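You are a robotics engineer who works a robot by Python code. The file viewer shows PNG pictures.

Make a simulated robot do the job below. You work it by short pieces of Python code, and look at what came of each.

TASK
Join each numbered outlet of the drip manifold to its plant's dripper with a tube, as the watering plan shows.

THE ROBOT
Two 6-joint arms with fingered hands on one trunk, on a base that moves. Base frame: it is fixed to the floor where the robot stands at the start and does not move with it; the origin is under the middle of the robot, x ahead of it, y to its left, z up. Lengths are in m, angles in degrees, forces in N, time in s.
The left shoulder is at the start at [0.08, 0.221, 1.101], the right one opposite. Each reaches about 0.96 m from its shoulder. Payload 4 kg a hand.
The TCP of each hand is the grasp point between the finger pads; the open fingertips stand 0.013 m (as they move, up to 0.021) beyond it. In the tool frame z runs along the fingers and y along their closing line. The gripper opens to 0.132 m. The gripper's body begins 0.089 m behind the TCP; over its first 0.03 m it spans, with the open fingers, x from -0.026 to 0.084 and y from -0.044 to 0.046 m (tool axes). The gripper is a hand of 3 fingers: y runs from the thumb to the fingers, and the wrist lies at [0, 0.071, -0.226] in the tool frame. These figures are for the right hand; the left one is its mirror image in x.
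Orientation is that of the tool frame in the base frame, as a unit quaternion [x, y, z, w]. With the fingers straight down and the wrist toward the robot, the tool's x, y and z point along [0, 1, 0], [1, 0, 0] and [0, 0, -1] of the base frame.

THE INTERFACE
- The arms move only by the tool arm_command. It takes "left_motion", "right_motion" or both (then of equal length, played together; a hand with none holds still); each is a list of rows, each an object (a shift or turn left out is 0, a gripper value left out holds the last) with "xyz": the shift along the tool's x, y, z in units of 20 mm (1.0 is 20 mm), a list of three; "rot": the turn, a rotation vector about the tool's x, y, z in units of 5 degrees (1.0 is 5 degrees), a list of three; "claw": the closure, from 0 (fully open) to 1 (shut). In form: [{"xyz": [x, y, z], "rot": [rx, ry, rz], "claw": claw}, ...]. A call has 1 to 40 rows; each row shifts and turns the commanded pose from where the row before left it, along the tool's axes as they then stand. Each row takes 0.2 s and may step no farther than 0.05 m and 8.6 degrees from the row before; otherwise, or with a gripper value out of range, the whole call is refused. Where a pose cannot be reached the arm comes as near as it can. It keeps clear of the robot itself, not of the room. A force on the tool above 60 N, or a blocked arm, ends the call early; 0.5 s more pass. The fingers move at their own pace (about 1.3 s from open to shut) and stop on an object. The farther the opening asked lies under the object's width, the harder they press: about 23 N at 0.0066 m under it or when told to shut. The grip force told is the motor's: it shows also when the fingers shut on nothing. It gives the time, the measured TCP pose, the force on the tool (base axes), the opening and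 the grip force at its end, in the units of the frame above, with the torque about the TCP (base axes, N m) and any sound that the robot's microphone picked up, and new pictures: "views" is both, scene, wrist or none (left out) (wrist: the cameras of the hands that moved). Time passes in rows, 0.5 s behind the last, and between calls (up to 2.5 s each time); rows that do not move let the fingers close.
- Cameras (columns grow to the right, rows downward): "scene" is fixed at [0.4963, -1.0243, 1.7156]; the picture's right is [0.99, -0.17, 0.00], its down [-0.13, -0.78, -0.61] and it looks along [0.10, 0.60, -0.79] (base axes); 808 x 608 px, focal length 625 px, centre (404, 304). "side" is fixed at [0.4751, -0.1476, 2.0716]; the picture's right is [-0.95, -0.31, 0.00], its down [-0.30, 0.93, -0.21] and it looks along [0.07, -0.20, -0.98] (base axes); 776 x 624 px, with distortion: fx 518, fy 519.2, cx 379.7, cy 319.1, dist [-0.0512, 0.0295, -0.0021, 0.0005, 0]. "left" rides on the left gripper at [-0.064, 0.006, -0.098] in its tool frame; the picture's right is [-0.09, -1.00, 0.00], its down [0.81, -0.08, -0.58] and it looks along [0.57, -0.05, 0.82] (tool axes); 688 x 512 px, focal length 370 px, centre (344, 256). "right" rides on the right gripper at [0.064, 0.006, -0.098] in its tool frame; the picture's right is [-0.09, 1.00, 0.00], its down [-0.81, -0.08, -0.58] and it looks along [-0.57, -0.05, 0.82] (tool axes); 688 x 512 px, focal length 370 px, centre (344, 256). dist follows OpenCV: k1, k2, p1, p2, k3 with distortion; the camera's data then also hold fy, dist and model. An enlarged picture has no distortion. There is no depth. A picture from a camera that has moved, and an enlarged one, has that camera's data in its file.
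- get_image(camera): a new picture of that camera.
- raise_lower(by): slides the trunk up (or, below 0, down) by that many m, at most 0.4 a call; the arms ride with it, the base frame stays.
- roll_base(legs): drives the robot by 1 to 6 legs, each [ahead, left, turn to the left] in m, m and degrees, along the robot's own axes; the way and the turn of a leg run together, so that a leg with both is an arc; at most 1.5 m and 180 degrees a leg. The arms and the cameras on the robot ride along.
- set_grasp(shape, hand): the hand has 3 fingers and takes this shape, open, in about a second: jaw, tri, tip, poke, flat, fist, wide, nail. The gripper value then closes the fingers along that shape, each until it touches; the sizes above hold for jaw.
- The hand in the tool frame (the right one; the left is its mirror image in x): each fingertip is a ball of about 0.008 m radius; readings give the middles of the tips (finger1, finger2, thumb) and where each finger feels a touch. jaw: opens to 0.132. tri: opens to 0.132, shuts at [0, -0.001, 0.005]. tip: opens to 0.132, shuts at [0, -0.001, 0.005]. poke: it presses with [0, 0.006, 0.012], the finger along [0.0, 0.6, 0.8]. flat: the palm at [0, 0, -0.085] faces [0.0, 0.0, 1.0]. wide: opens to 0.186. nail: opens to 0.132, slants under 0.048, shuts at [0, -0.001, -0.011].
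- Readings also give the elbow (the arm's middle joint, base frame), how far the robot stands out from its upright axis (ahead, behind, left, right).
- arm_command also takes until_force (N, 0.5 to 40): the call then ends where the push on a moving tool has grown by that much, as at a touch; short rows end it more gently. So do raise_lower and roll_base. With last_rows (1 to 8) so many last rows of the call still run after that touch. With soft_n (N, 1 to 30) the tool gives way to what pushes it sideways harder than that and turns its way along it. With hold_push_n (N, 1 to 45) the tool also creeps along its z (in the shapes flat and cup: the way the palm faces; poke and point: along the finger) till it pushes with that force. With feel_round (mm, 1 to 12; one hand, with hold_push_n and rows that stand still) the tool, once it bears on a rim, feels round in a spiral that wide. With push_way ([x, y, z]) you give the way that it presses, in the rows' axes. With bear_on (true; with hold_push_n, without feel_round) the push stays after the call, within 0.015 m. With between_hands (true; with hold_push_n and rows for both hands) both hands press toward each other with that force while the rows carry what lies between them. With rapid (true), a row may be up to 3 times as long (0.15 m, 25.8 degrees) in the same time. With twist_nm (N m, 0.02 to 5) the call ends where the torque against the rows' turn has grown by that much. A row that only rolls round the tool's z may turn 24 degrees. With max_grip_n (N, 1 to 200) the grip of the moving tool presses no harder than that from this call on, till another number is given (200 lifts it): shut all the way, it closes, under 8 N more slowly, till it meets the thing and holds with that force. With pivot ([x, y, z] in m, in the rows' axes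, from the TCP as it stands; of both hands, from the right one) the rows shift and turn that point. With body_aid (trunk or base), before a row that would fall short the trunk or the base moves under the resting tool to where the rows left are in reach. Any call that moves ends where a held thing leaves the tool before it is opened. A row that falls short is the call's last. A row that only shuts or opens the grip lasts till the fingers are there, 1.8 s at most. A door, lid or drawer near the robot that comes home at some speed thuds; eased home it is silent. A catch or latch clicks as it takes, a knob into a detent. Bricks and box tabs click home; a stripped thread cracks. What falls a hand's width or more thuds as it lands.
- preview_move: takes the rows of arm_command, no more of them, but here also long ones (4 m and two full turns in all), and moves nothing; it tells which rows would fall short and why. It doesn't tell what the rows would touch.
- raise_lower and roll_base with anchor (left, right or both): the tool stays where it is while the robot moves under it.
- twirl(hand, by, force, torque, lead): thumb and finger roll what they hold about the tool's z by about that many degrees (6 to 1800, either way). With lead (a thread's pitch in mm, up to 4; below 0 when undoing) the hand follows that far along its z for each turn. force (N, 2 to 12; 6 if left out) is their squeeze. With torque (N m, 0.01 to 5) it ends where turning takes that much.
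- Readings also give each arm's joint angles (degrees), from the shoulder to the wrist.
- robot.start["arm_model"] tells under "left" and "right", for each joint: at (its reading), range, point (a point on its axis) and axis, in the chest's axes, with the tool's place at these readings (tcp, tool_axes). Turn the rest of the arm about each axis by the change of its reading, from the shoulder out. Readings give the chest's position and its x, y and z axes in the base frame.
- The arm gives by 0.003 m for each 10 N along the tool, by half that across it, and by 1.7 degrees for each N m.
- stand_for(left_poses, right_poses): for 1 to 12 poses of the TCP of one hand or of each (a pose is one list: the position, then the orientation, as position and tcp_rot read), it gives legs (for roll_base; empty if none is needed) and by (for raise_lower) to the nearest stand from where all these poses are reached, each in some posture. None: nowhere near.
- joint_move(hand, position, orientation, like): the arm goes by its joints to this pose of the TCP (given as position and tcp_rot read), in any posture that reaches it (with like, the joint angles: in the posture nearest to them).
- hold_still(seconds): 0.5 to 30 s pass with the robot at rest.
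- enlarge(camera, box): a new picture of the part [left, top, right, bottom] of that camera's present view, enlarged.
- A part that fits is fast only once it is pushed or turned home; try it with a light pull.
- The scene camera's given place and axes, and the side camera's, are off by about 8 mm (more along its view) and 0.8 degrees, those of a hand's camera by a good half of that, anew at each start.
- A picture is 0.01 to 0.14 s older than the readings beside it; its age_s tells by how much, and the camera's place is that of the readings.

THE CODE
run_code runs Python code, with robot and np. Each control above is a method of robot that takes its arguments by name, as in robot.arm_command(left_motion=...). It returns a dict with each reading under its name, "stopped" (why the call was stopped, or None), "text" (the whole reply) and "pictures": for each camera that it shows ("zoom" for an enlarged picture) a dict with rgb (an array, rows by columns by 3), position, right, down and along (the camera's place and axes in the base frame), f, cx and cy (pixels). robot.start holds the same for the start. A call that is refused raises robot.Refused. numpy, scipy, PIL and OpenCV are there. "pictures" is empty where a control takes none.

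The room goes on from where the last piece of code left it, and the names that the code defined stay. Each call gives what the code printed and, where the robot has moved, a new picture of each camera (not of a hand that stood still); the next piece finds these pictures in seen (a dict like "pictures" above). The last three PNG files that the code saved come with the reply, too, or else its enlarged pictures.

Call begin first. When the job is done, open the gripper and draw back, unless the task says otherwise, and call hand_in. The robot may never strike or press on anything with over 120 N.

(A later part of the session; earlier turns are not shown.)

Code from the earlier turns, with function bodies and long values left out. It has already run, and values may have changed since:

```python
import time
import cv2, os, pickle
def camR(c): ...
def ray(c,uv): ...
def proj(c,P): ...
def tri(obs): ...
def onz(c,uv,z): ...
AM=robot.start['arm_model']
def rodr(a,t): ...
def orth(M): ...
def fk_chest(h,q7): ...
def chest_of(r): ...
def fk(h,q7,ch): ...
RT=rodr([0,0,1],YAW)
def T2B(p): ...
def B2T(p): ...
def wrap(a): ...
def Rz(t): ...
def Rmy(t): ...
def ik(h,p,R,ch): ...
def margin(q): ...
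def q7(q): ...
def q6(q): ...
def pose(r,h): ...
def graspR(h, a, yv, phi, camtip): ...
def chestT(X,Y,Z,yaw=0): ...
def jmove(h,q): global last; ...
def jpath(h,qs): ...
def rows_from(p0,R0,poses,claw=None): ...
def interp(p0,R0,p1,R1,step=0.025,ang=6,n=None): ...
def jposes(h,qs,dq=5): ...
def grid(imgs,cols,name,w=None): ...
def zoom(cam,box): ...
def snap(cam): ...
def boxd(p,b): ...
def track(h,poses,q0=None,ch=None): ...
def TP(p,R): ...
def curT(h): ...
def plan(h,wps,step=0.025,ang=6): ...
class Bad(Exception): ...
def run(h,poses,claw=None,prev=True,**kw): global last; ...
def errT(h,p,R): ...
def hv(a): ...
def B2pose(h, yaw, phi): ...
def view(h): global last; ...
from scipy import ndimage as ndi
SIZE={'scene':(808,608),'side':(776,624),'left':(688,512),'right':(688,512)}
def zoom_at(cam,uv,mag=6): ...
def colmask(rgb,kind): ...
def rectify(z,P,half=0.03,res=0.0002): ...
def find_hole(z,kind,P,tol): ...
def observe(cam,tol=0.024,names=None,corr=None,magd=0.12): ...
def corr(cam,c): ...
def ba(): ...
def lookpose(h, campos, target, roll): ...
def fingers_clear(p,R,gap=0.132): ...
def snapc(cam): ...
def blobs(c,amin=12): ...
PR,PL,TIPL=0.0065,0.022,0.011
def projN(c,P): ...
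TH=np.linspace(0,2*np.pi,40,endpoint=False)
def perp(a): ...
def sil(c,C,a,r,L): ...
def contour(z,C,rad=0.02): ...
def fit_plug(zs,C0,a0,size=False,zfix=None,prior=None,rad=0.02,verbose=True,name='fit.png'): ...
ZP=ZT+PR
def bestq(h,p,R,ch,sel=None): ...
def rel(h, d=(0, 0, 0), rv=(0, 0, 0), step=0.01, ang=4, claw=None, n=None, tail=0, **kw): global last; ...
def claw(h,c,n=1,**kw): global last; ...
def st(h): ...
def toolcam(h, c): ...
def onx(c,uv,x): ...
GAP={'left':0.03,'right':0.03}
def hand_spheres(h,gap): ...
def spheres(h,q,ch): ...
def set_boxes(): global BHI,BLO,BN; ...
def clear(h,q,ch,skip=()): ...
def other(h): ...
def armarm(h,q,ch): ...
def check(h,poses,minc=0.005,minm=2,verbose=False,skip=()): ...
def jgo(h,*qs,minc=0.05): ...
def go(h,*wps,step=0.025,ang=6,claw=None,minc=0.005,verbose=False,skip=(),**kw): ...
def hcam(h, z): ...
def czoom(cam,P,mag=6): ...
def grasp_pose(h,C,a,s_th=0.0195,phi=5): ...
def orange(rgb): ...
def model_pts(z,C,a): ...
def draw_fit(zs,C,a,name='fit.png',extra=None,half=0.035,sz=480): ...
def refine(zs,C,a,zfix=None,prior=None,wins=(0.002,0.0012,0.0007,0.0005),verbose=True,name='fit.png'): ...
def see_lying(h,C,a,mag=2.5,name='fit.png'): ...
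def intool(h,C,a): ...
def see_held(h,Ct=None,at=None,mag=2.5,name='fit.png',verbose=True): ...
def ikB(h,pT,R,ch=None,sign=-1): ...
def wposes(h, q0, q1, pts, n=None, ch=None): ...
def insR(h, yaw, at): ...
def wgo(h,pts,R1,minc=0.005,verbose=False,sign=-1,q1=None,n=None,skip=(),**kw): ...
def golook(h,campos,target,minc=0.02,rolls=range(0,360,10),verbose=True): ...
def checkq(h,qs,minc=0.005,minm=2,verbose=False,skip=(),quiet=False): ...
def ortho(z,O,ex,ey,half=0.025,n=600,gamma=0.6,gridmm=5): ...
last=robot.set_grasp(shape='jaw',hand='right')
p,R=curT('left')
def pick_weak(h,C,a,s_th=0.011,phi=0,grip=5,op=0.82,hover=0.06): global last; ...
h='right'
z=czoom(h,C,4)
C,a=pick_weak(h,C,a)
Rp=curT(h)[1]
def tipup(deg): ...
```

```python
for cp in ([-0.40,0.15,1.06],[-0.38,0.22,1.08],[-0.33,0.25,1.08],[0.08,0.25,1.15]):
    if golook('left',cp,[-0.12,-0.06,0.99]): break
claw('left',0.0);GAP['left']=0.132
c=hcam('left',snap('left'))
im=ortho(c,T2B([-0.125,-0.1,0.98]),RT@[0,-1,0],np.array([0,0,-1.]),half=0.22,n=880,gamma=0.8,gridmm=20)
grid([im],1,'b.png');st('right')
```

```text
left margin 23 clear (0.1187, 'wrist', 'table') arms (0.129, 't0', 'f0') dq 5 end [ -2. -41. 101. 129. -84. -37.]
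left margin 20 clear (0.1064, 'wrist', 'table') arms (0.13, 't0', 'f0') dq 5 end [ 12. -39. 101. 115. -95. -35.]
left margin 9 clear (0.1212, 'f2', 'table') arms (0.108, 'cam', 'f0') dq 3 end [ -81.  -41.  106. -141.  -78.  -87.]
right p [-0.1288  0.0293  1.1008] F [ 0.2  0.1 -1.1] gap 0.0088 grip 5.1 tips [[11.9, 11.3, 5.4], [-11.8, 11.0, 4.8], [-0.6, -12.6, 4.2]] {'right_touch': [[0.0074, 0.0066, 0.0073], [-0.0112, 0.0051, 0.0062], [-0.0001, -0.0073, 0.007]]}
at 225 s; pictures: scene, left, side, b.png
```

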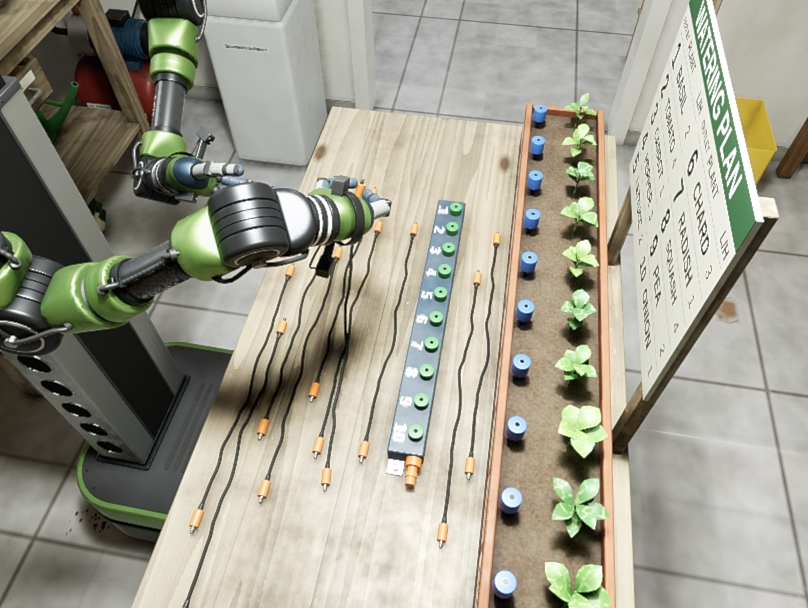

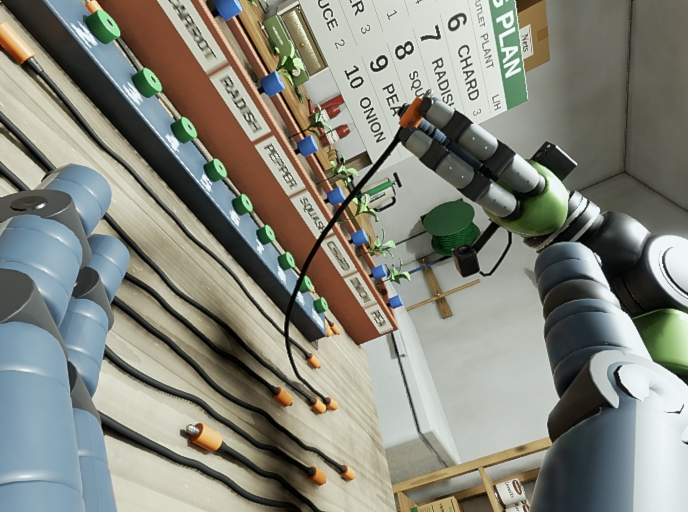

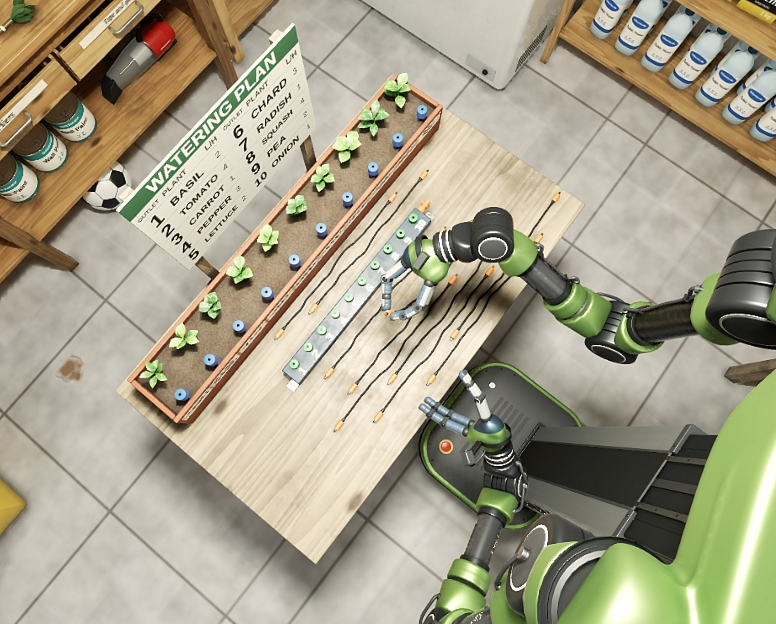

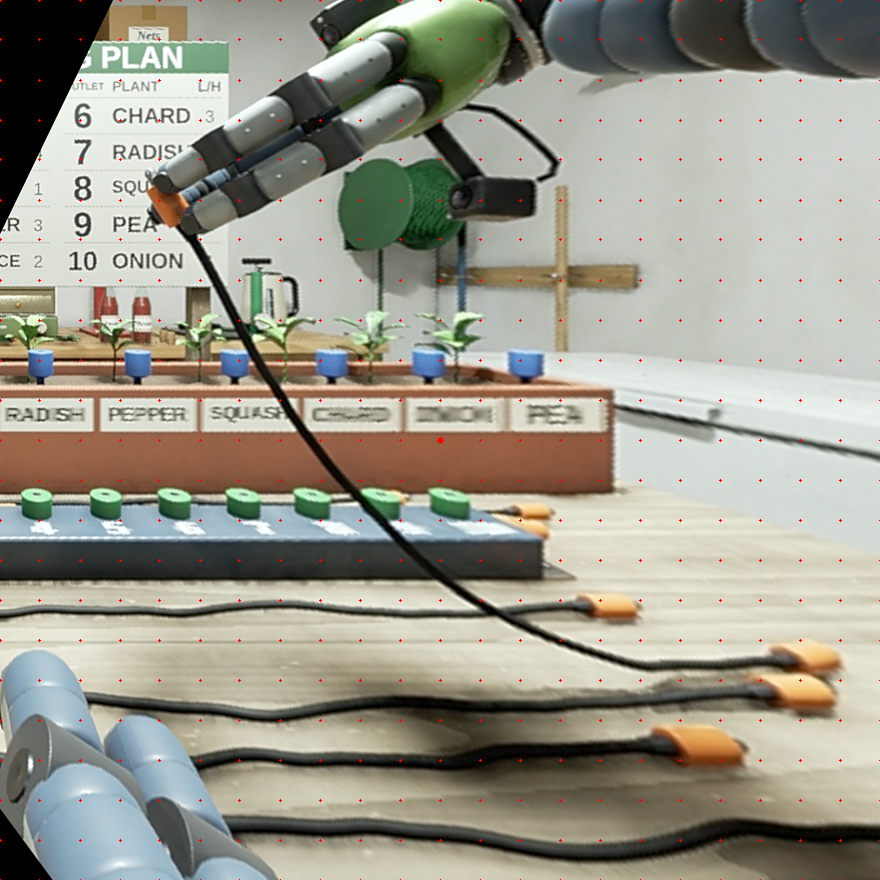

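```python
ch=chest_of(last)
def axR(h,yaw,phi=68,camtip=1): return graspR(h,[0,0,-1],hv(yaw),phi,camtip)
GAP['left']=0.02
for phi,ct in ((68,1),(90,1)):
  print('phi',phi)
  for P in ([-0.13,0,0.98],[-0.004,0.229,0.92],[-0.004,0.03,0.92],[-0.004,-0.12,0.92],[0.126,0.427,1.005],[0.126,0.24,1.005],[0.126,0.05,1.005],[0.126,-0.137,1.005]):
    out=[]
    for yaw in range(-150,91,20):
        q=ikB('left',P,axR('left',yaw,phi,ct))
        if q is not None and margin(q)>0: out.append('%d:m%d,J6 %d,J7 %d'%(yaw,margin(q),q[4],q[5]))
    print(P,out)
```

```text
phi 68
[-0.13, 0, 0.98] ['-150:m19,J6 -92,J7 152', '-130:m3,J6 -82,J7 168', '-90:m22,J6 -70,J7 -149', '-70:m29,J6 -74,J7 -125', '-50:m30,J6 -84,J7 -103', '-30:m16,J6 -98,J7 -86', '-10:m2,J6 -112,J7 -70']
[-0.004, 0.229, 0.92] ['-150:m19,J6 -95,J7 119', '-130:m29,J6 -85,J7 136', '-110:m18,J6 -74,J7 153', '-70:m10,J6 -59,J7 -161', '-50:m37,J6 -60,J7 -134', '-30:m46,J6 -68,J7 -108', '-10:m33,J6 -81,J7 -87', '10:m19,J6 -95,J7 -69', '30:m5,J6 -109,J7 -53']
[-0.004, 0.03, 0.92] ['-150:m33,J6 -81,J7 134', '-130:m19,J6 -71,J7 152', '-90:m11,J6 -57,J7 -160', '-70:m39,J6 -59,J7 -132', '-50:m47,J6 -67,J7 -107', '-30:m34,J6 -80,J7 -86', '-10:m20,J6 -94,J7 -68', '10:m8,J6 -106,J7 -50']
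[-0.004, -0.12, 0.92] ['-150:m31,J6 -66,J7 140', '-130:m8,J6 -59,J7 163', '-110:m1,J6 -53,J7 -170', '-90:m30,J6 -53,J7 -141', '-70:m55,J6 -59,J7 -113', '-50:m43,J6 -71,J7 -90', '-30:m30,J6 -84,J7 -71', '-10:m18,J6 -96,J7 -52', '10:m10,J6 -104,J7 -31']
[0.126, 0.427, 1.005] ['-90:m18,J6 -64,J7 153', '-50:m17,J6 -58,J7 -154', '-30:m42,J6 -62,J7 -129', '-10:m44,J6 -70,J7 -105', '10:m33,J6 -81,J7 -85', '30:m21,J6 -93,J7 -65', '50:m13,J6 -101,J7 -44']
[0.126, 0.24, 1.005] ['-130:m27,J6 -76,J7 130', '-110:m18,J6 -71,J7 153', '-70:m11,J6 -62,J7 -160', '-50:m36,J6 -64,J7 -135', '-30:m43,J6 -71,J7 -112', '-10:m32,J6 -82,J7 -91', '10:m20,J6 -94,J7 -73', '30:m9,J6 -105,J7 -54', '50:m2,J6 -112,J7 -31']
[0.126, 0.05, 1.005] ['-130:m26,J6 -68,J7 145', '-110:m2,J6 -63,J7 169', '-90:m6,J6 -60,J7 -165', '-70:m32,J6 -61,J7 -139', '-50:m47,J6 -67,J7 -115', '-30:m36,J6 -78,J7 -94', '-10:m25,J6 -89,J7 -74', '10:m14,J6 -100,J7 -55', '30:m10,J6 -104,J7 -30']
[0.126, -0.137, 1.005] ['-90:m25,J6 -49,J7 -146', '-70:m48,J6 -55,J7 -118', '-50:m44,J6 -65,J7 -93', '-30:m32,J6 -75,J7 -70']
phi 90
[-0.13, 0, 0.98] ['-150:m24,J6 -83,J7 147', '-130:m4,J6 -78,J7 167', '-110:m1,J6 -78,J7 -170', '-90:m21,J6 -82,J7 -150', '-70:m23,J6 -91,J7 -132', '-50:m13,J6 -101,J7 -116', '-30:m1,J6 -113,J7 -101']
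[-0.004, 0.229, 0.92] ['-150:m28,J6 -86,J7 114', '-130:m38,J6 -75,J7 133', '-110:m17,J6 -68,J7 154', '-70:m14,J6 -67,J7 -157', '-50:m36,J6 -75,J7 -135', '-30:m29,J6 -85,J7 -116', '-10:m18,J6 -96,J7 -99', '10:m7,J6 -107,J7 -83']
[-0.004, 0.03, 0.92] ['-150:m38,J6 -73,J7 133', '-130:m16,J6 -65,J7 155', '-90:m16,J6 -65,J7 -155', '-70:m38,J6 -73,J7 -133', '-50:m31,J6 -83,J7 -114', '-30:m21,J6 -93,J7 -97', '-10:m10,J6 -104,J7 -80', '10:m1,J6 -113,J7 -62']
[-0.004, -0.12, 0.92] ['-150:m26,J6 -62,J7 145', '-130:m1,J6 -57,J7 170', '-110:m8,J6 -58,J7 -163', '-90:m33,J6 -63,J7 -138', '-70:m42,J6 -72,J7 -117', '-50:m32,J6 -82,J7 -97', '-30:m24,J6 -90,J7 -78']
[0.126, 0.427, 1.005] ['-150:m26,J6 -83,J7 93', '-130:m38,J6 -76,J7 114', '-110:m36,J6 -69,J7 135', '-90:m13,J6 -63,J7 158', '-50:m19,J6 -64,J7 -152', '-30:m41,J6 -71,J7 -130', '-10:m36,J6 -78,J7 -109', '10:m16,J6 -82,J7 -85']
[0.126, 0.24, 1.005] ['-150:m30,J6 -84,J7 114', '-130:m38,J6 -75,J7 133', '-110:m16,J6 -69,J7 155', '-70:m13,J6 -68,J7 -158', '-50:m34,J6 -74,J7 -137', '-30:m32,J6 -82,J7 -117', '-10:m23,J6 -91,J7 -98', '10:m16,J6 -98,J7 -78']
[0.126, 0.05, 1.005] ['-150:m41,J6 -73,J7 128', '-130:m22,J6 -67,J7 149', '-90:m9,J6 -64,J7 -162', '-70:m32,J6 -69,J7 -139', '-50:m37,J6 -77,J7 -118', '-30:m29,J6 -85,J7 -98']
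[0.126, -0.137, 1.005] ['-130:m9,J6 -46,J7 162', '-110:m4,J6 -46,J7 -167']
at 225 s; pictures: none, as the robot has not moved
```

```python
claw('left',0.72);GAP['left']=0.038
wgo('left',[[-0.30,0.22,1.10],[-0.15,0.30,1.08]],axR('left',-50),verbose=True,minc=0.04)
go('right',([-0.13,-0.03,1.22],tipup(78)),([-0.13,-0.04,1.30],tipup(88)),step=0.008,ang=3,verbose=True);st('right')
go('right',([-0.13,-0.04,1.33],tipup(90)),step=0.002,ang=3,verbose=True);st('right')
```

```text
Traceback (most recent call last):
  File "code43", line 3, in <module>
    wgo('left',[[-0.30,0.22,1.10],[-0.15,0.30,1.08]],axR('left',-50),verbose=True,minc=0.04)
    ~~~^^^^^^^^^^^^^^^^^^^^^^^^^^^^^^^^^^^^^^^^^^^^^^^^^^^^^^^^^^^^^^^^^^^^^^^^^^^^^^^^^^^^^
  File "code34", line 6, in wgo
    ps,qs=wposes(h,q0,q1,[pose(last,h)[0]]+[T2B(p) for p in pts],n=n);checkq(h,qs,minc=minc,verbose=verbose,skip=skip)
                                                                      ~~~~~~^^^^^^^^^^^^^^^^^^^^^^^^^^^^^^^^^^^^^^^^^^
  File "code36", line 8, in checkq
    if bad: raise Bad(msg)
            ^^^^^^^^^^^^^^
Bad: left margin -7 clear (0.1219, 'f2', 'table') arms (0.141, 't0', 'f1') dq 7 end [  20.   -2.  137.    3.  -90. -150.]
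at 227 s; pictures: scene, left, side
```

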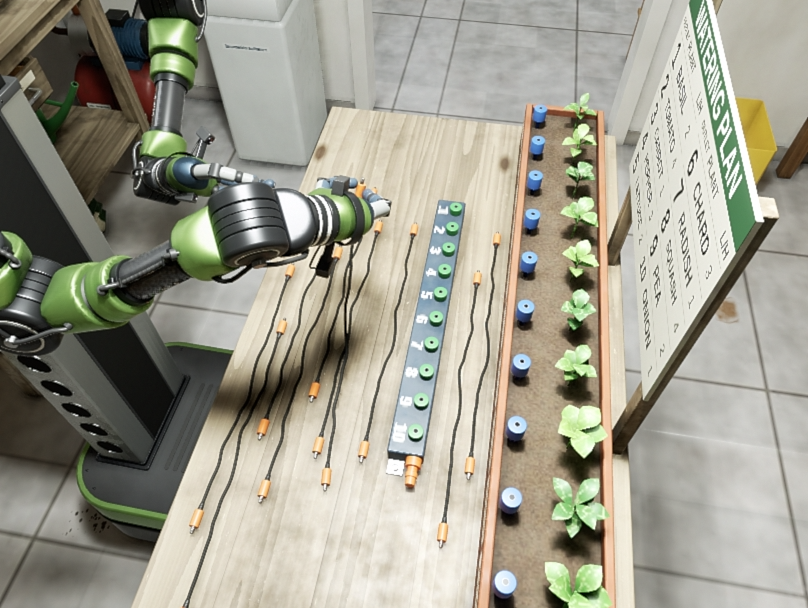

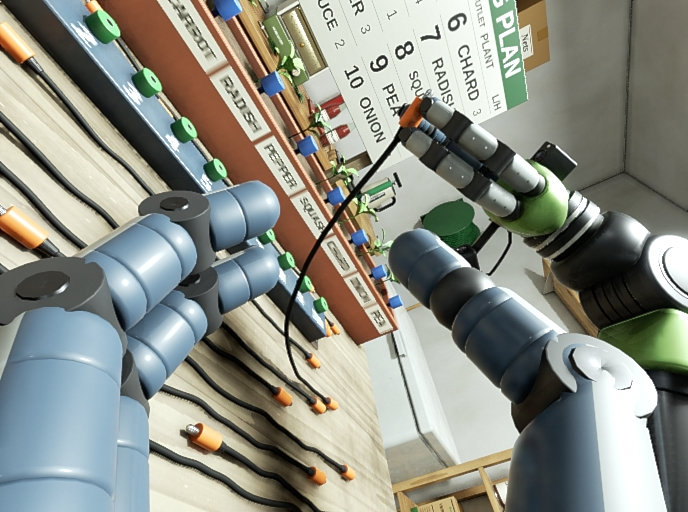

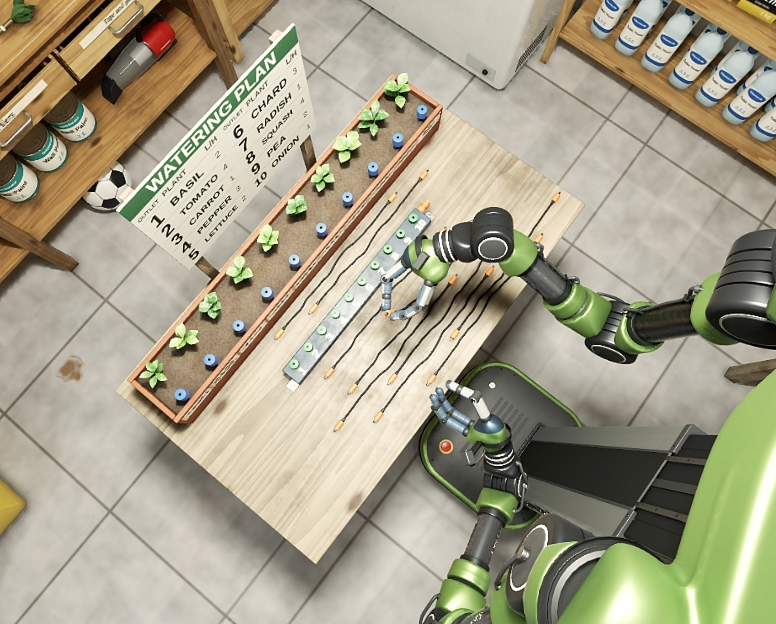

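```python
def jrows(h,*qs,minc=0.04,dq=3,verbose=True):
    q0=track(h,[pose(last,h)])[0];Q=[]
    for q in qs:
        q=np.array(q,float);n=int(np.ceil(max(np.abs(q-q0).max()/dq,np.abs(q-q0).sum()/7)))
        Q+=[q0+(q-q0)*s for s in np.arange(1,n+1)/n];q0=q
    checkq(h,Q,minc=minc,verbose=verbose)
    ps=[fk(h,q7(q),chest_of(last))[:2] for q in Q]
    if verbose: print(np.round([B2T(p) for p,_ in ps[::max(1,len(ps)//6)]],2).tolist())
    return run(h,ps)
qt=ikB('left',[-0.10,0.30,1.05],axR('left',-45));print(qt)
jrows('left',[-10,-20,115,-75,-70,-110],qt)
go('right',([-0.13,-0.03,1.22],tipup(78)),([-0.13,-0.04,1.30],tipup(88)),step=0.008,ang=3,verbose=True);st('right')
go('right',([-0.13,-0.04,1.33],tipup(90)),step=0.002,ang=3,verbose=True);st('right')
```

```text
[  16.0695    1.1447  127.6032   -4.0637  -83.9326 -143.4546]
left margin 19 clear (0.0514, 'f0', 'table') arms (0.118, 'wrist', 'f0') dq 4 end [  16.    1.  128.   -4.  -84. -143.]
[[-0.3, 0.09, 1.04], [-0.23, 0.18, 1.0], [-0.21, 0.27, 0.97], [-0.2, 0.34, 0.94], [-0.17, 0.33, 0.94], [-0.13, 0.31, 0.98], [-0.1, 0.3, 1.05]]
right margin 16 clear (0.1839, 'elbow', 'table') arms (0.214, 'f0', 'f2') dq 1 end [   7.    7.  131.   61.  -73. -123.]
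right p [-0.1303 -0.039   1.2987] F [-0.7 -0.6  0.2] gap 0.0088 grip 5.1 tips [[11.9, 11.3, 5.4], [-11.8, 11.0, 4.8], [-0.6, -12.6, 4.2]] {'right_touch': [[0.0085, 0.0057, 0.0072], [-0.0108, 0.0053, 0.0054], [0.0008, -0.0069, 0.0073]]}
right margin 14 clear (0.1795, 'elbow', 'table') arms (0.268, 'f0', 'wrist') dq 1 end [   7.   10.  133.   61.  -74. -118.]
right p [-0.1307 -0.043   1.3305] F [-0.6  0.2 -0.6] gap 0.0088 grip 5.1 tips [[11.9, 11.3, 5.4], [-11.8, 11.0, 4.8], [-0.6, -12.6, 4.2]] {'right_touch': [[0.008, 0.0063, 0.007], [-0.0112, 0.0059, 0.0061], [-0.0006, -0.0079, 0.0071]]}
at 249 s; pictures: scene, right, left, side
```

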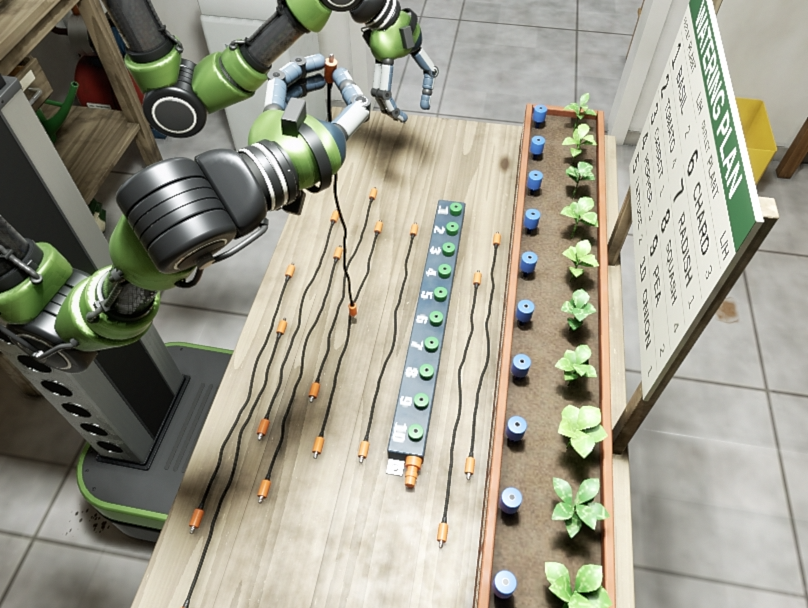

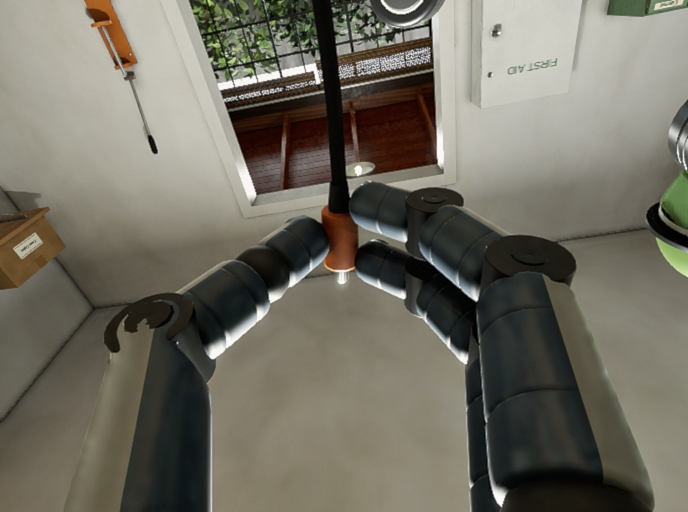

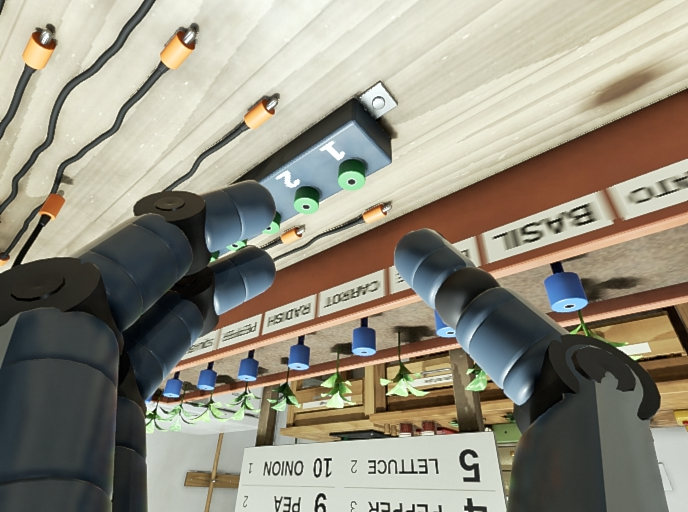

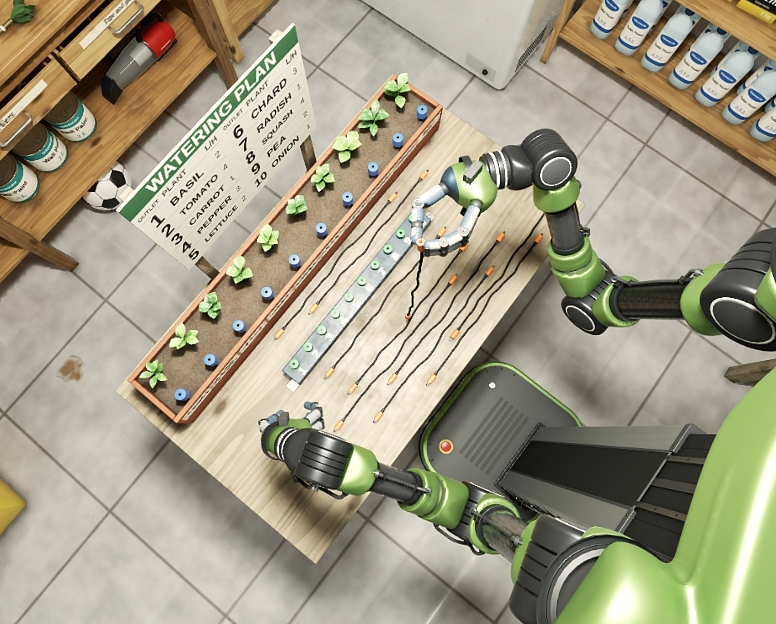

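```python
go('right',([-0.13,-0.04,1.41],tipup(90)),step=0.005,verbose=True);st('right')
def find_orange(cam,P,rad,mag=None):
    dist=np.linalg.norm(P-snapc(cam)['position']);f=snapc(cam)['f']
    mag=mag or min(6,max(1.2,SIZE[cam][1]/(2.4*rad*f/dist)))
    z=czoom(cam,P,mag);m=ndi.binary_opening(orange(z['rgb']),iterations=1);lab,n=ndi.label(m);out=[];pxm=z['f']/dist;uv=proj(z,P)
    for i,sl in enumerate(ndi.find_objects(lab)):
        ys,xs=np.nonzero(lab[sl]==i+1);A=len(xs)/pxm**2;c=np.array([xs.mean()+sl[1].start+.5,ys.mean()+sl[0].start+.5])
        if 25e-6<A<500e-6 and np.linalg.norm(c-uv)/pxm<rad: out.append(c)
    return z,out
def locate(P,cams=('scene','side'),rad=0.06):
    r=[find_orange(c,P,rad) for c in cams];best=None
    for a_ in r[0][1]:
        for b_ in r[1][1]:
            Q,e=tri([(r[0][0],a_),(r[1][0],b_)]);sc=e[0]*5+np.linalg.norm(Q-P)*0.3
            if best is None or sc<best[0]: best=(sc,Q,e[0])
    if best is None: raise Bad('not located')
    return best[1],best[2],[x[0] for x in r]
Pd=T2B([-0.13,-0.04,0.975])
for i in range(5):
    last=robot.hold_still(seconds=1.3)
    Q,e,zz=locate(Pd);print(last['time'],np.round(B2T(Q),4),round(e,4))
grid([z['rgb'] for z in zz],2,'b.png')
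```

```text
right margin 11 clear (0.1768, 'elbow', 'table') arms (0.276, 'f0', 'wrist') dq 1 end [   7.   22.  136.   58.  -81. -105.]
right p [-0.1318 -0.0383  1.4107] F [ 0.8  0.3 -0.2] gap 0.0086 grip 4.8 tips [[11.9, 11.3, 5.4], [-11.8, 11.0, 4.8], [-0.6, -12.6, 4.2]] {'right_touch': [[0.0078, 0.0059, 0.0059], [-0.0116, 0.0055, 0.0078], [0.0004, -0.0069, 0.0076]]}
254.8 [-0.1423 -0.0253  0.9686] 0.0003
256.1 [-0.1424 -0.0253  0.9686] 0.0003
257.4 [-0.1424 -0.0253  0.9686] 0.0003
258.7 [-0.1424 -0.0253  0.9686] 0.0003
260.0 [-0.1427 -0.0242  0.9686] 0.0003
at 260 s; pictures: scene, right, side, b.png
```

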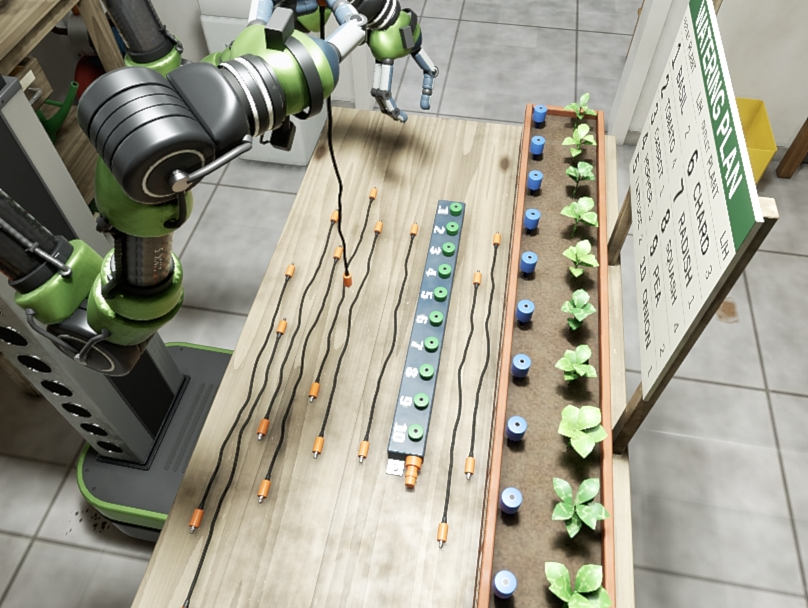

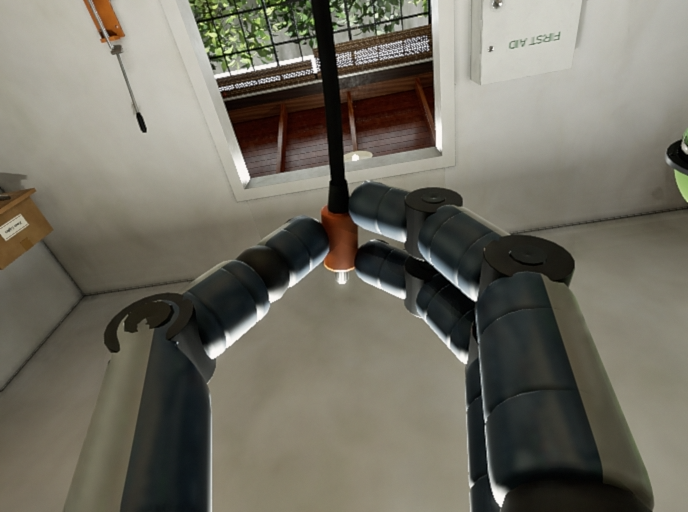

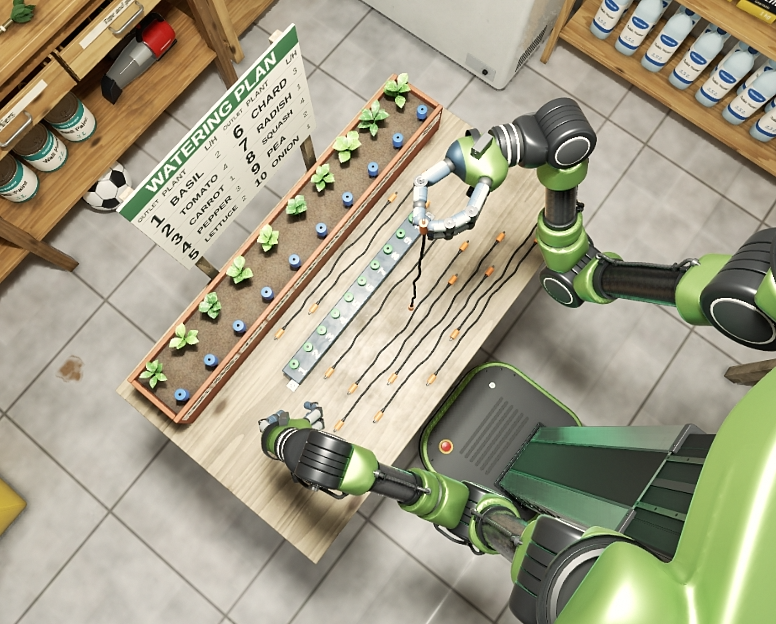

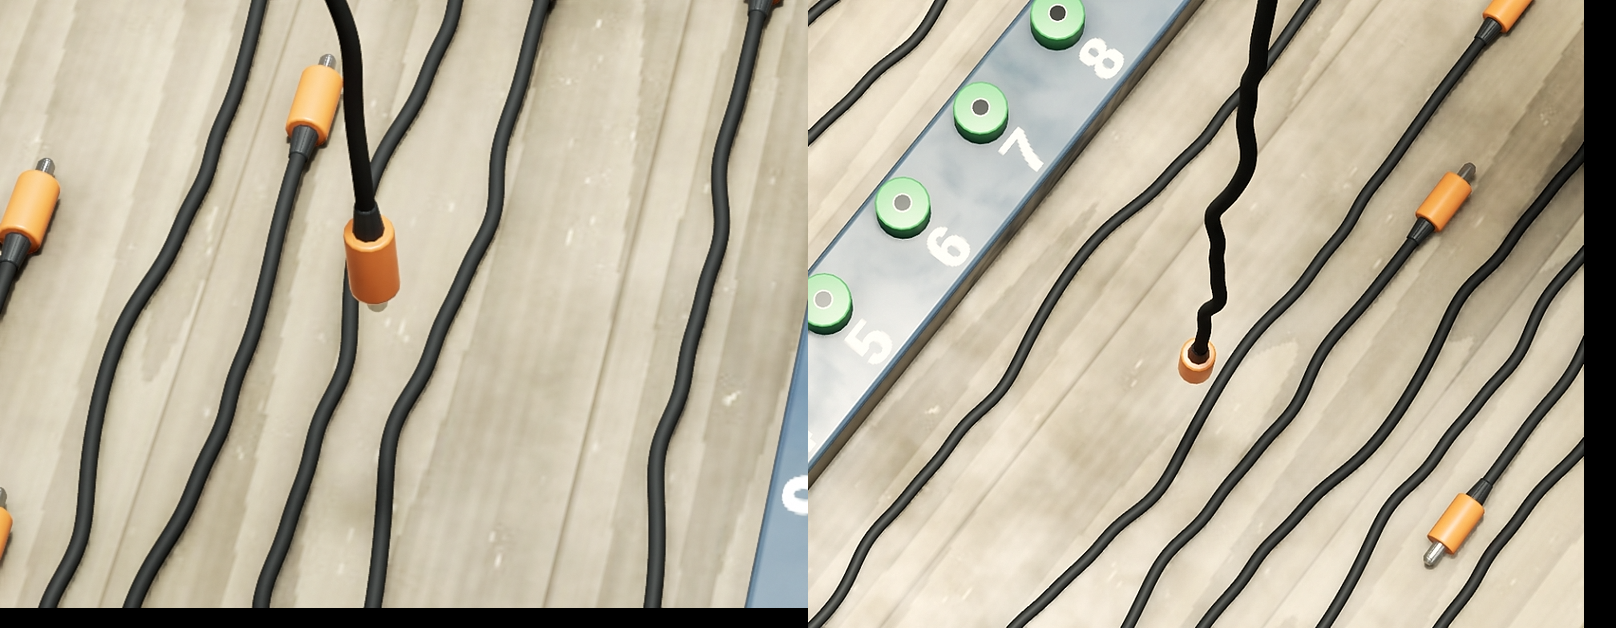

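```python
PHI=68;S_AX=0.0145
def ax_pose(h,C,a,yaw,phi=None,s=None):
    phi=phi or PHI;s=s or S_AX
    CT,aT=B2T(C),RT.T@a;v=hv(yaw)-aT*(aT@hv(yaw));v/=np.linalg.norm(v)
    R=graspR(h,aT,v,phi,1)
    return CT+aT*(PL/2-s)-R@[0,0.0015,0.0045],R,v
def see_free(cams,C,a,name='fit.png',rad=0.014,verbose=True):
    zs=[czoom(c,C,2.5 if c in AM else 6) for c in cams]
    def prior(Cc,aa): return (aa-a)/0.3
    C1,a1=fit_plug(zs,C,a,prior=prior,name=None,verbose=False,rad=rad)
    return refine(zs,C1,a1,name=name,verbose=verbose)
h='left'
C,a=see_free(['scene','side'],Q,np.array([0,0,-1.]))
pg,Rg,v=ax_pose(h,C,a,-50)
go(h,(pg-0.12*v+[0,0,0.02],Rg),(pg-0.04*v,Rg),step=0.02,verbose=True)
C1,a1=see_free([h],C,a)
C2,a2=see_free([h,'scene'],C,a)
```

```text
refined C [-0.1416 -0.0263  0.9746] a [-0.    -0.013 -1.   ] inl [63, 52]
left margin 10 clear (0.105, 'f0', 'table') arms (0.149, 'wrist', 'elbow') dq 4 end [ -36.   -6.  123.  -34.  -86. -102.]
refined C [-0.1404 -0.0251  0.9744] a [-0.017  0.016 -1.   ] inl [68]
refined C [-0.1427 -0.0228  0.9704] a [-0.004 -0.01  -1.   ] inl [20, 70]
at 264 s; pictures: scene, left, side, fit.png
```

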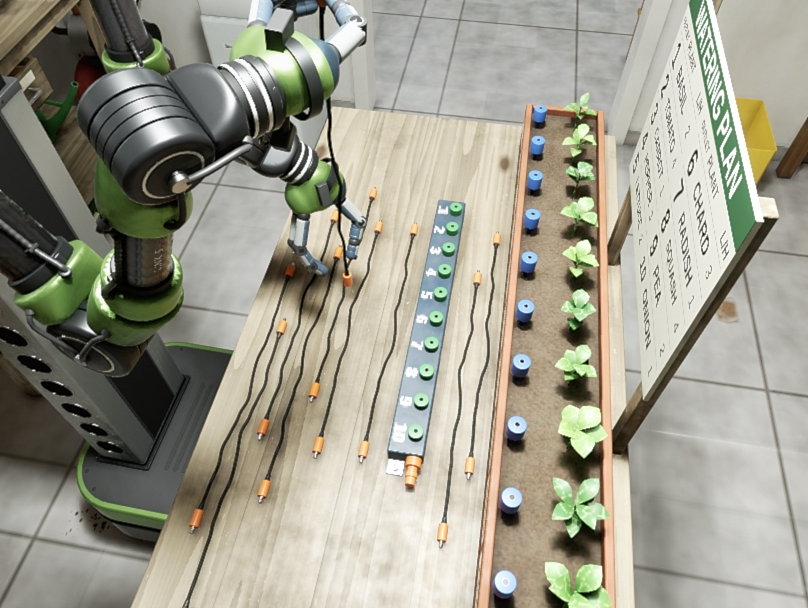

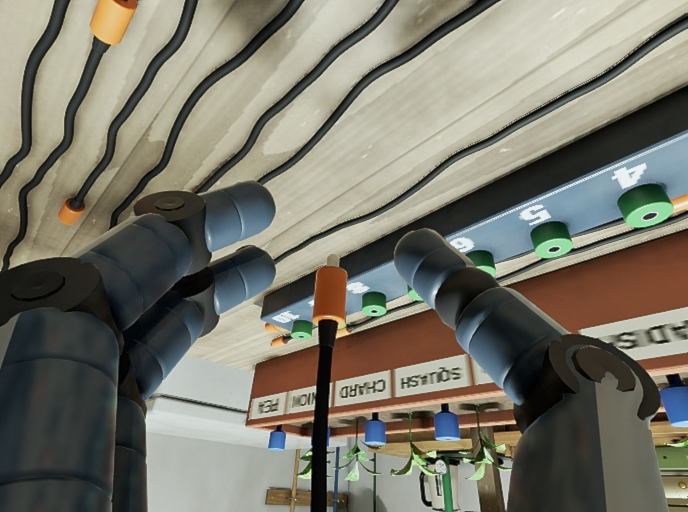

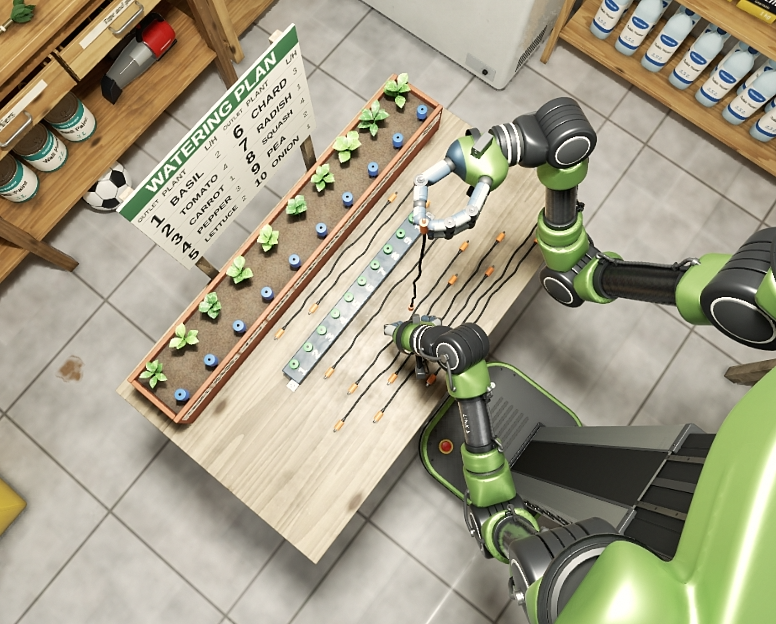

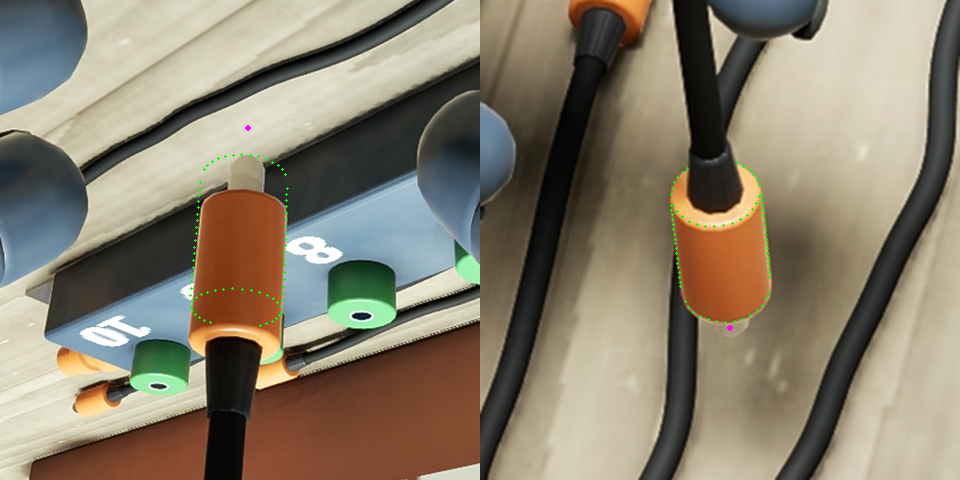

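```python
C,a=C1,a1
pg,Rg,v=ax_pose(h,C,a,-50)
go(h,(pg,Rg),step=0.008,ang=3,verbose=True)
C,a=see_free([h],C,a);print(intool(h,C,a))
pg,Rg,v=ax_pose(h,C,a,-50);e,er=errT(h,pg,Rg);print(e,er)
rel(h,-e/1000,step=0.003)
C,a=see_free([h],C,a,name='fit0.png');Ct0,at0=intool(h,C,a);print(Ct0,at0)
claw(h,1.0,n=3,max_grip_n=15);st(h);GAP[h]=0.006
C,a=refine([czoom(h,C,2.5)],C,a,wins=(0.003,0.002,0.0012,0.0007,0.0005));Ct,at=intool(h,C,a);print(Ct,at)
grid([czoom('scene',C,6)['rgb']],1,'b.png')
```

```text
left margin 26 clear (0.1049, 'f0', 'table') arms (0.125, 'wrist', 'fore1') dq 2 end [ -38.    1.  116.  -35.  -88. -102.]
refined C [-0.1402 -0.0268  0.9732] a [-0.016  0.018 -1.   ] inl [69]
(array([-0.0003,  0.0019,  0.0078]), array([-0.3748, -0.0068,  0.9271]))
[-0.3  1.1 -0.3] [-0.26  0.29  0.14]
refined C [-0.14   -0.0272  0.9737] a [-0.017  0.018 -1.   ] inl [69]
[-0.0001  0.0017  0.0077] [-0.3748 -0.006   0.9271]
left p [-0.1403 -0.0241  0.981 ] F [ 0.4 -0.1  0.6] gap 0.0034 grip 15.0 tips [[-11.7, 10.7, 4.7], [13.0, 5.4, 2.1], [0.6, -7.4, 2.1]] {'left_touch': [[-0.0075, 0.0088, 0.0047], [0.0061, 0.007, 0.0011], [-0.0008, -0.0006, 0.0037]], 'right_touch': [[0.0082, 0.0065, 0.0081], [-0.0105, 0.0053, 0.006], [-0.0004, -0.007, 0.0062]]}
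refined C [-0.1346 -0.0326  0.9684] a [-0.106 -0.359 -0.927] inl [13]
[0.005  0.001  0.0154] [-0.1346  0.305   0.9428]
at 270 s; pictures: scene, left, side, fit0.png, fit.png, b.png
```

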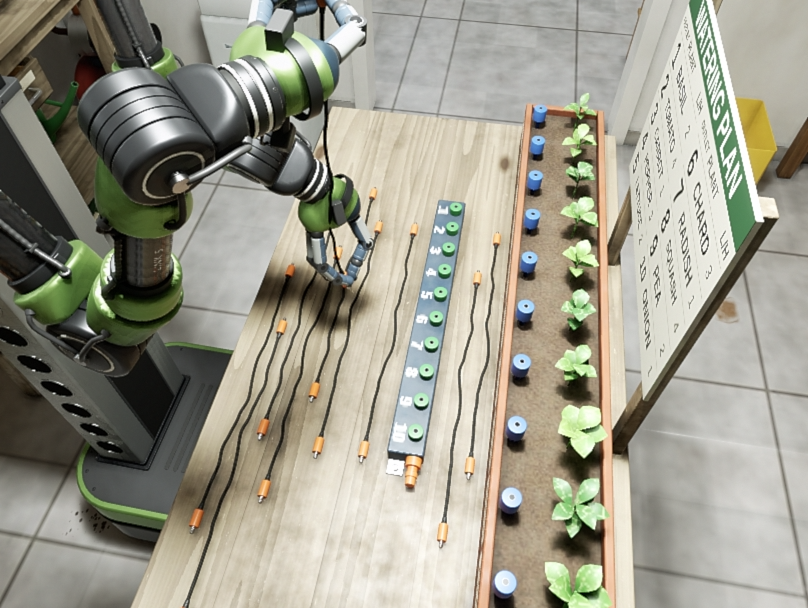

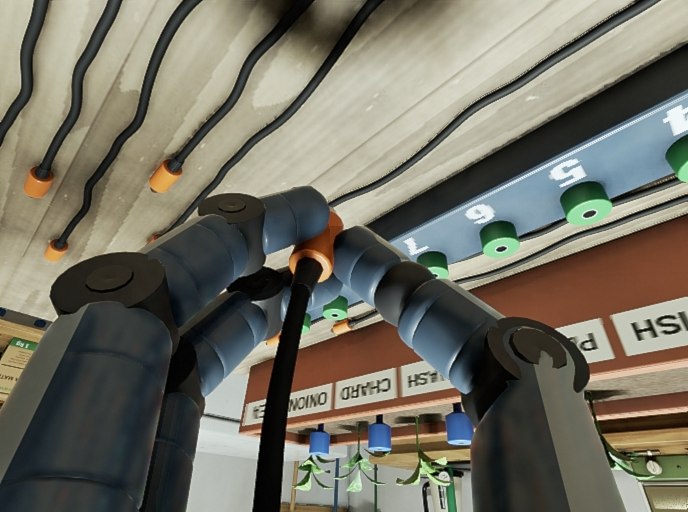

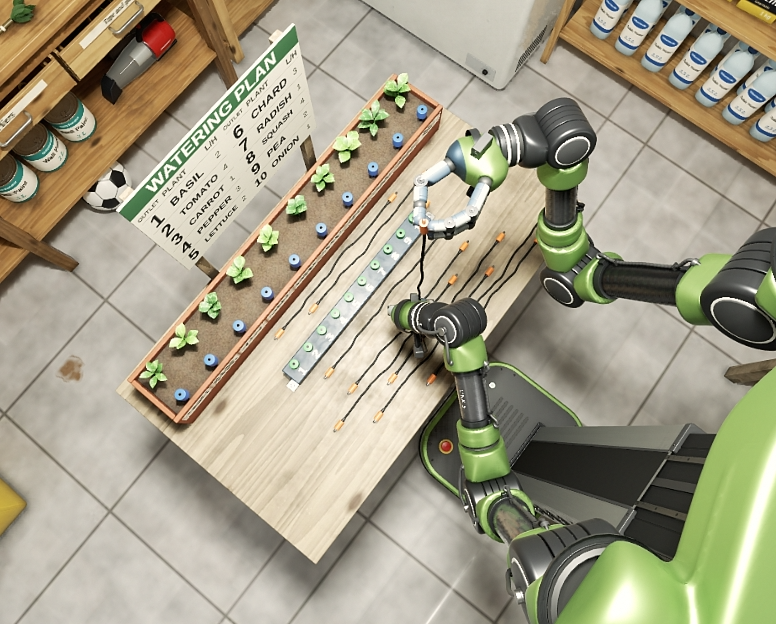

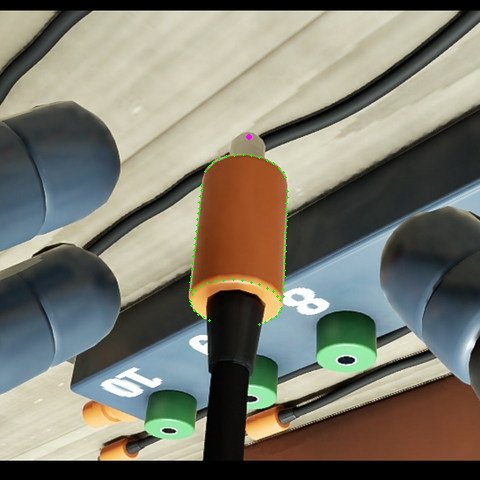

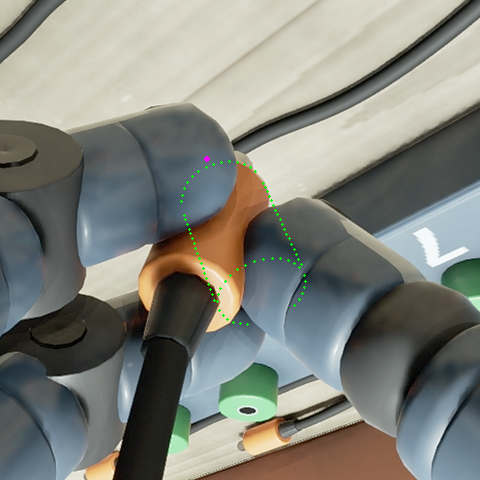

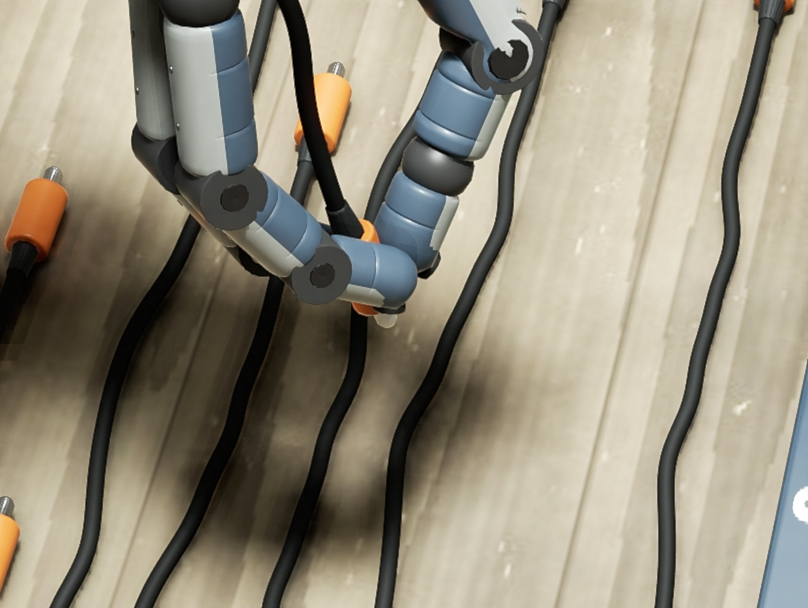

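```python
def region_maps(z,C,rad=0.024):
    im=cv2.GaussianBlur(np.asarray(z['rgb']).astype(np.float32),(0,0),1.0);R_,G_,B_=im[...,0],im[...,1],im[...,2]
    o=ndi.binary_opening(orange(z['rgb']),iterations=1);uv=proj(z,C);pxm=z['f']/np.linalg.norm(C-z['position'])
    lab,n=ndi.label(o);keep=np.zeros_like(o)
    for i,sl in enumerate(ndi.find_objects(lab)):
        ys,xs=np.nonzero(lab[sl]==i+1)
        if np.hypot(xs.mean()+sl[1].start-uv[0],ys.mean()+sl[0].start-uv[1])/pxm<rad*0.75 and len(xs)/pxm**2<500e-6: keep|=lab==i+1
    occl=((im.max(2)<75)|((B_>R_+8)&(B_>=G_)))&~keep
    return keep,occl,pxm
def multi_fit(zs,C0,a0,spread=35,name='fit.png',verbose=True,pivot=None):
    data=[]
    for z in zs:
        keep,occl,pxm=region_maps(z,C0)
        W=np.where(keep,1.0,np.where(occl,-0.05,-0.7)).astype(np.float32);sc=2500/pxm
        data.append((z,cv2.resize(W,None,fx=sc,fy=sc,interpolation=cv2.INTER_AREA),sc))
    def score(C,a):
        t=0
        u,v=perp(a);ring=PR*(np.outer(np.cos(TH[::2]),u)+np.outer(np.sin(TH[::2]),v));P=np.vstack([C+a*PL/2+ring,C-a*PL/2+ring])
        for z,W,sc in data:
            pts=cv2.convexHull(((projN(z,P)*sc-0.5)*16).astype(np.int32));x,y,w,hh=cv2.boundingRect(pts//16);x=max(x-1,0);y=max(y-1,0)
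            sub=W[y:y+hh+3,x:x+w+3]
            if sub.size==0: continue
            M=np.zeros(sub.shape,np.uint8);cv2.fillConvexPoly(M,pts-np.array([x*16,y*16]),255,cv2.LINE_AA,4);t+=(sub*M).sum()/255
        return t
    from scipy.optimize import minimize
    u,v=perp(a0);cands=[]
    def unp(x):
        a=a0+x[3]*0.08*u+x[4]*0.08*v;return C0+x[:3]*0.001,a/np.linalg.norm(a)
    g=np.tan(np.radians([-spread,-spread/2,0,spread/2,spread]))/0.08
    for i in g:
        for j in g:
            x0=np.array([0,0,0,i,j]);r=minimize(lambda x:-score(*unp(x))+0.5*(x[:3]**2).sum(),x0,method='Nelder-Mead',options=dict(initial_simplex=np.vstack([x0,x0+2*np.eye(5)]),maxfev=220))
            cands.append((r.fun,r.x))
    cands.sort(key=lambda c:c[0]);best=None
    for f,x in cands[:5]:
        C,a=refine(zs,*unp(x),name=None,verbose=False);s=sum(refine.inl)+0.03*score(C,a)
        if best is None or s>best[0]: best=(s,C,a,refine.inl)
    _,C,a,inl=best
    if name: draw_fit(zs,C,a,name,half=0.028)
    if verbose: print('multi C',np.round(B2T(C),4),'a',np.round(RT.T@a,3),inl)
    return C,a
p,R=pose(last,h);C0=p+R@[0,0.003,0.006];a0=R@[0,0,1.]
zs=[czoom(h,C0,2.5),czoom('scene',C0,6)]
t0=time.time()
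C,a=multi_fit(zs[:1],C0,a0,name='fit0.png');print(intool(h,C,a))
C,a=multi_fit(zs,C0,a0);print(intool(h,C,a),time.time()-t0)
```

```text
multi C [-0.1441 -0.0307  0.9738] a [ 0.004 -0.06  -0.998] [27]
(array([-0.0002,  0.0072,  0.0077]), array([-0.3066,  0.0278,  0.9514]))
multi C [-0.1436 -0.0302  0.9758] a [ 0.015  0.18  -0.984] [19, 6]
(array([0.0005, 0.0065, 0.0058]), array([-0.4661, -0.1347,  0.8744])) 12.690585374832153
at 270 s; pictures: fit0.png, fit.png
```

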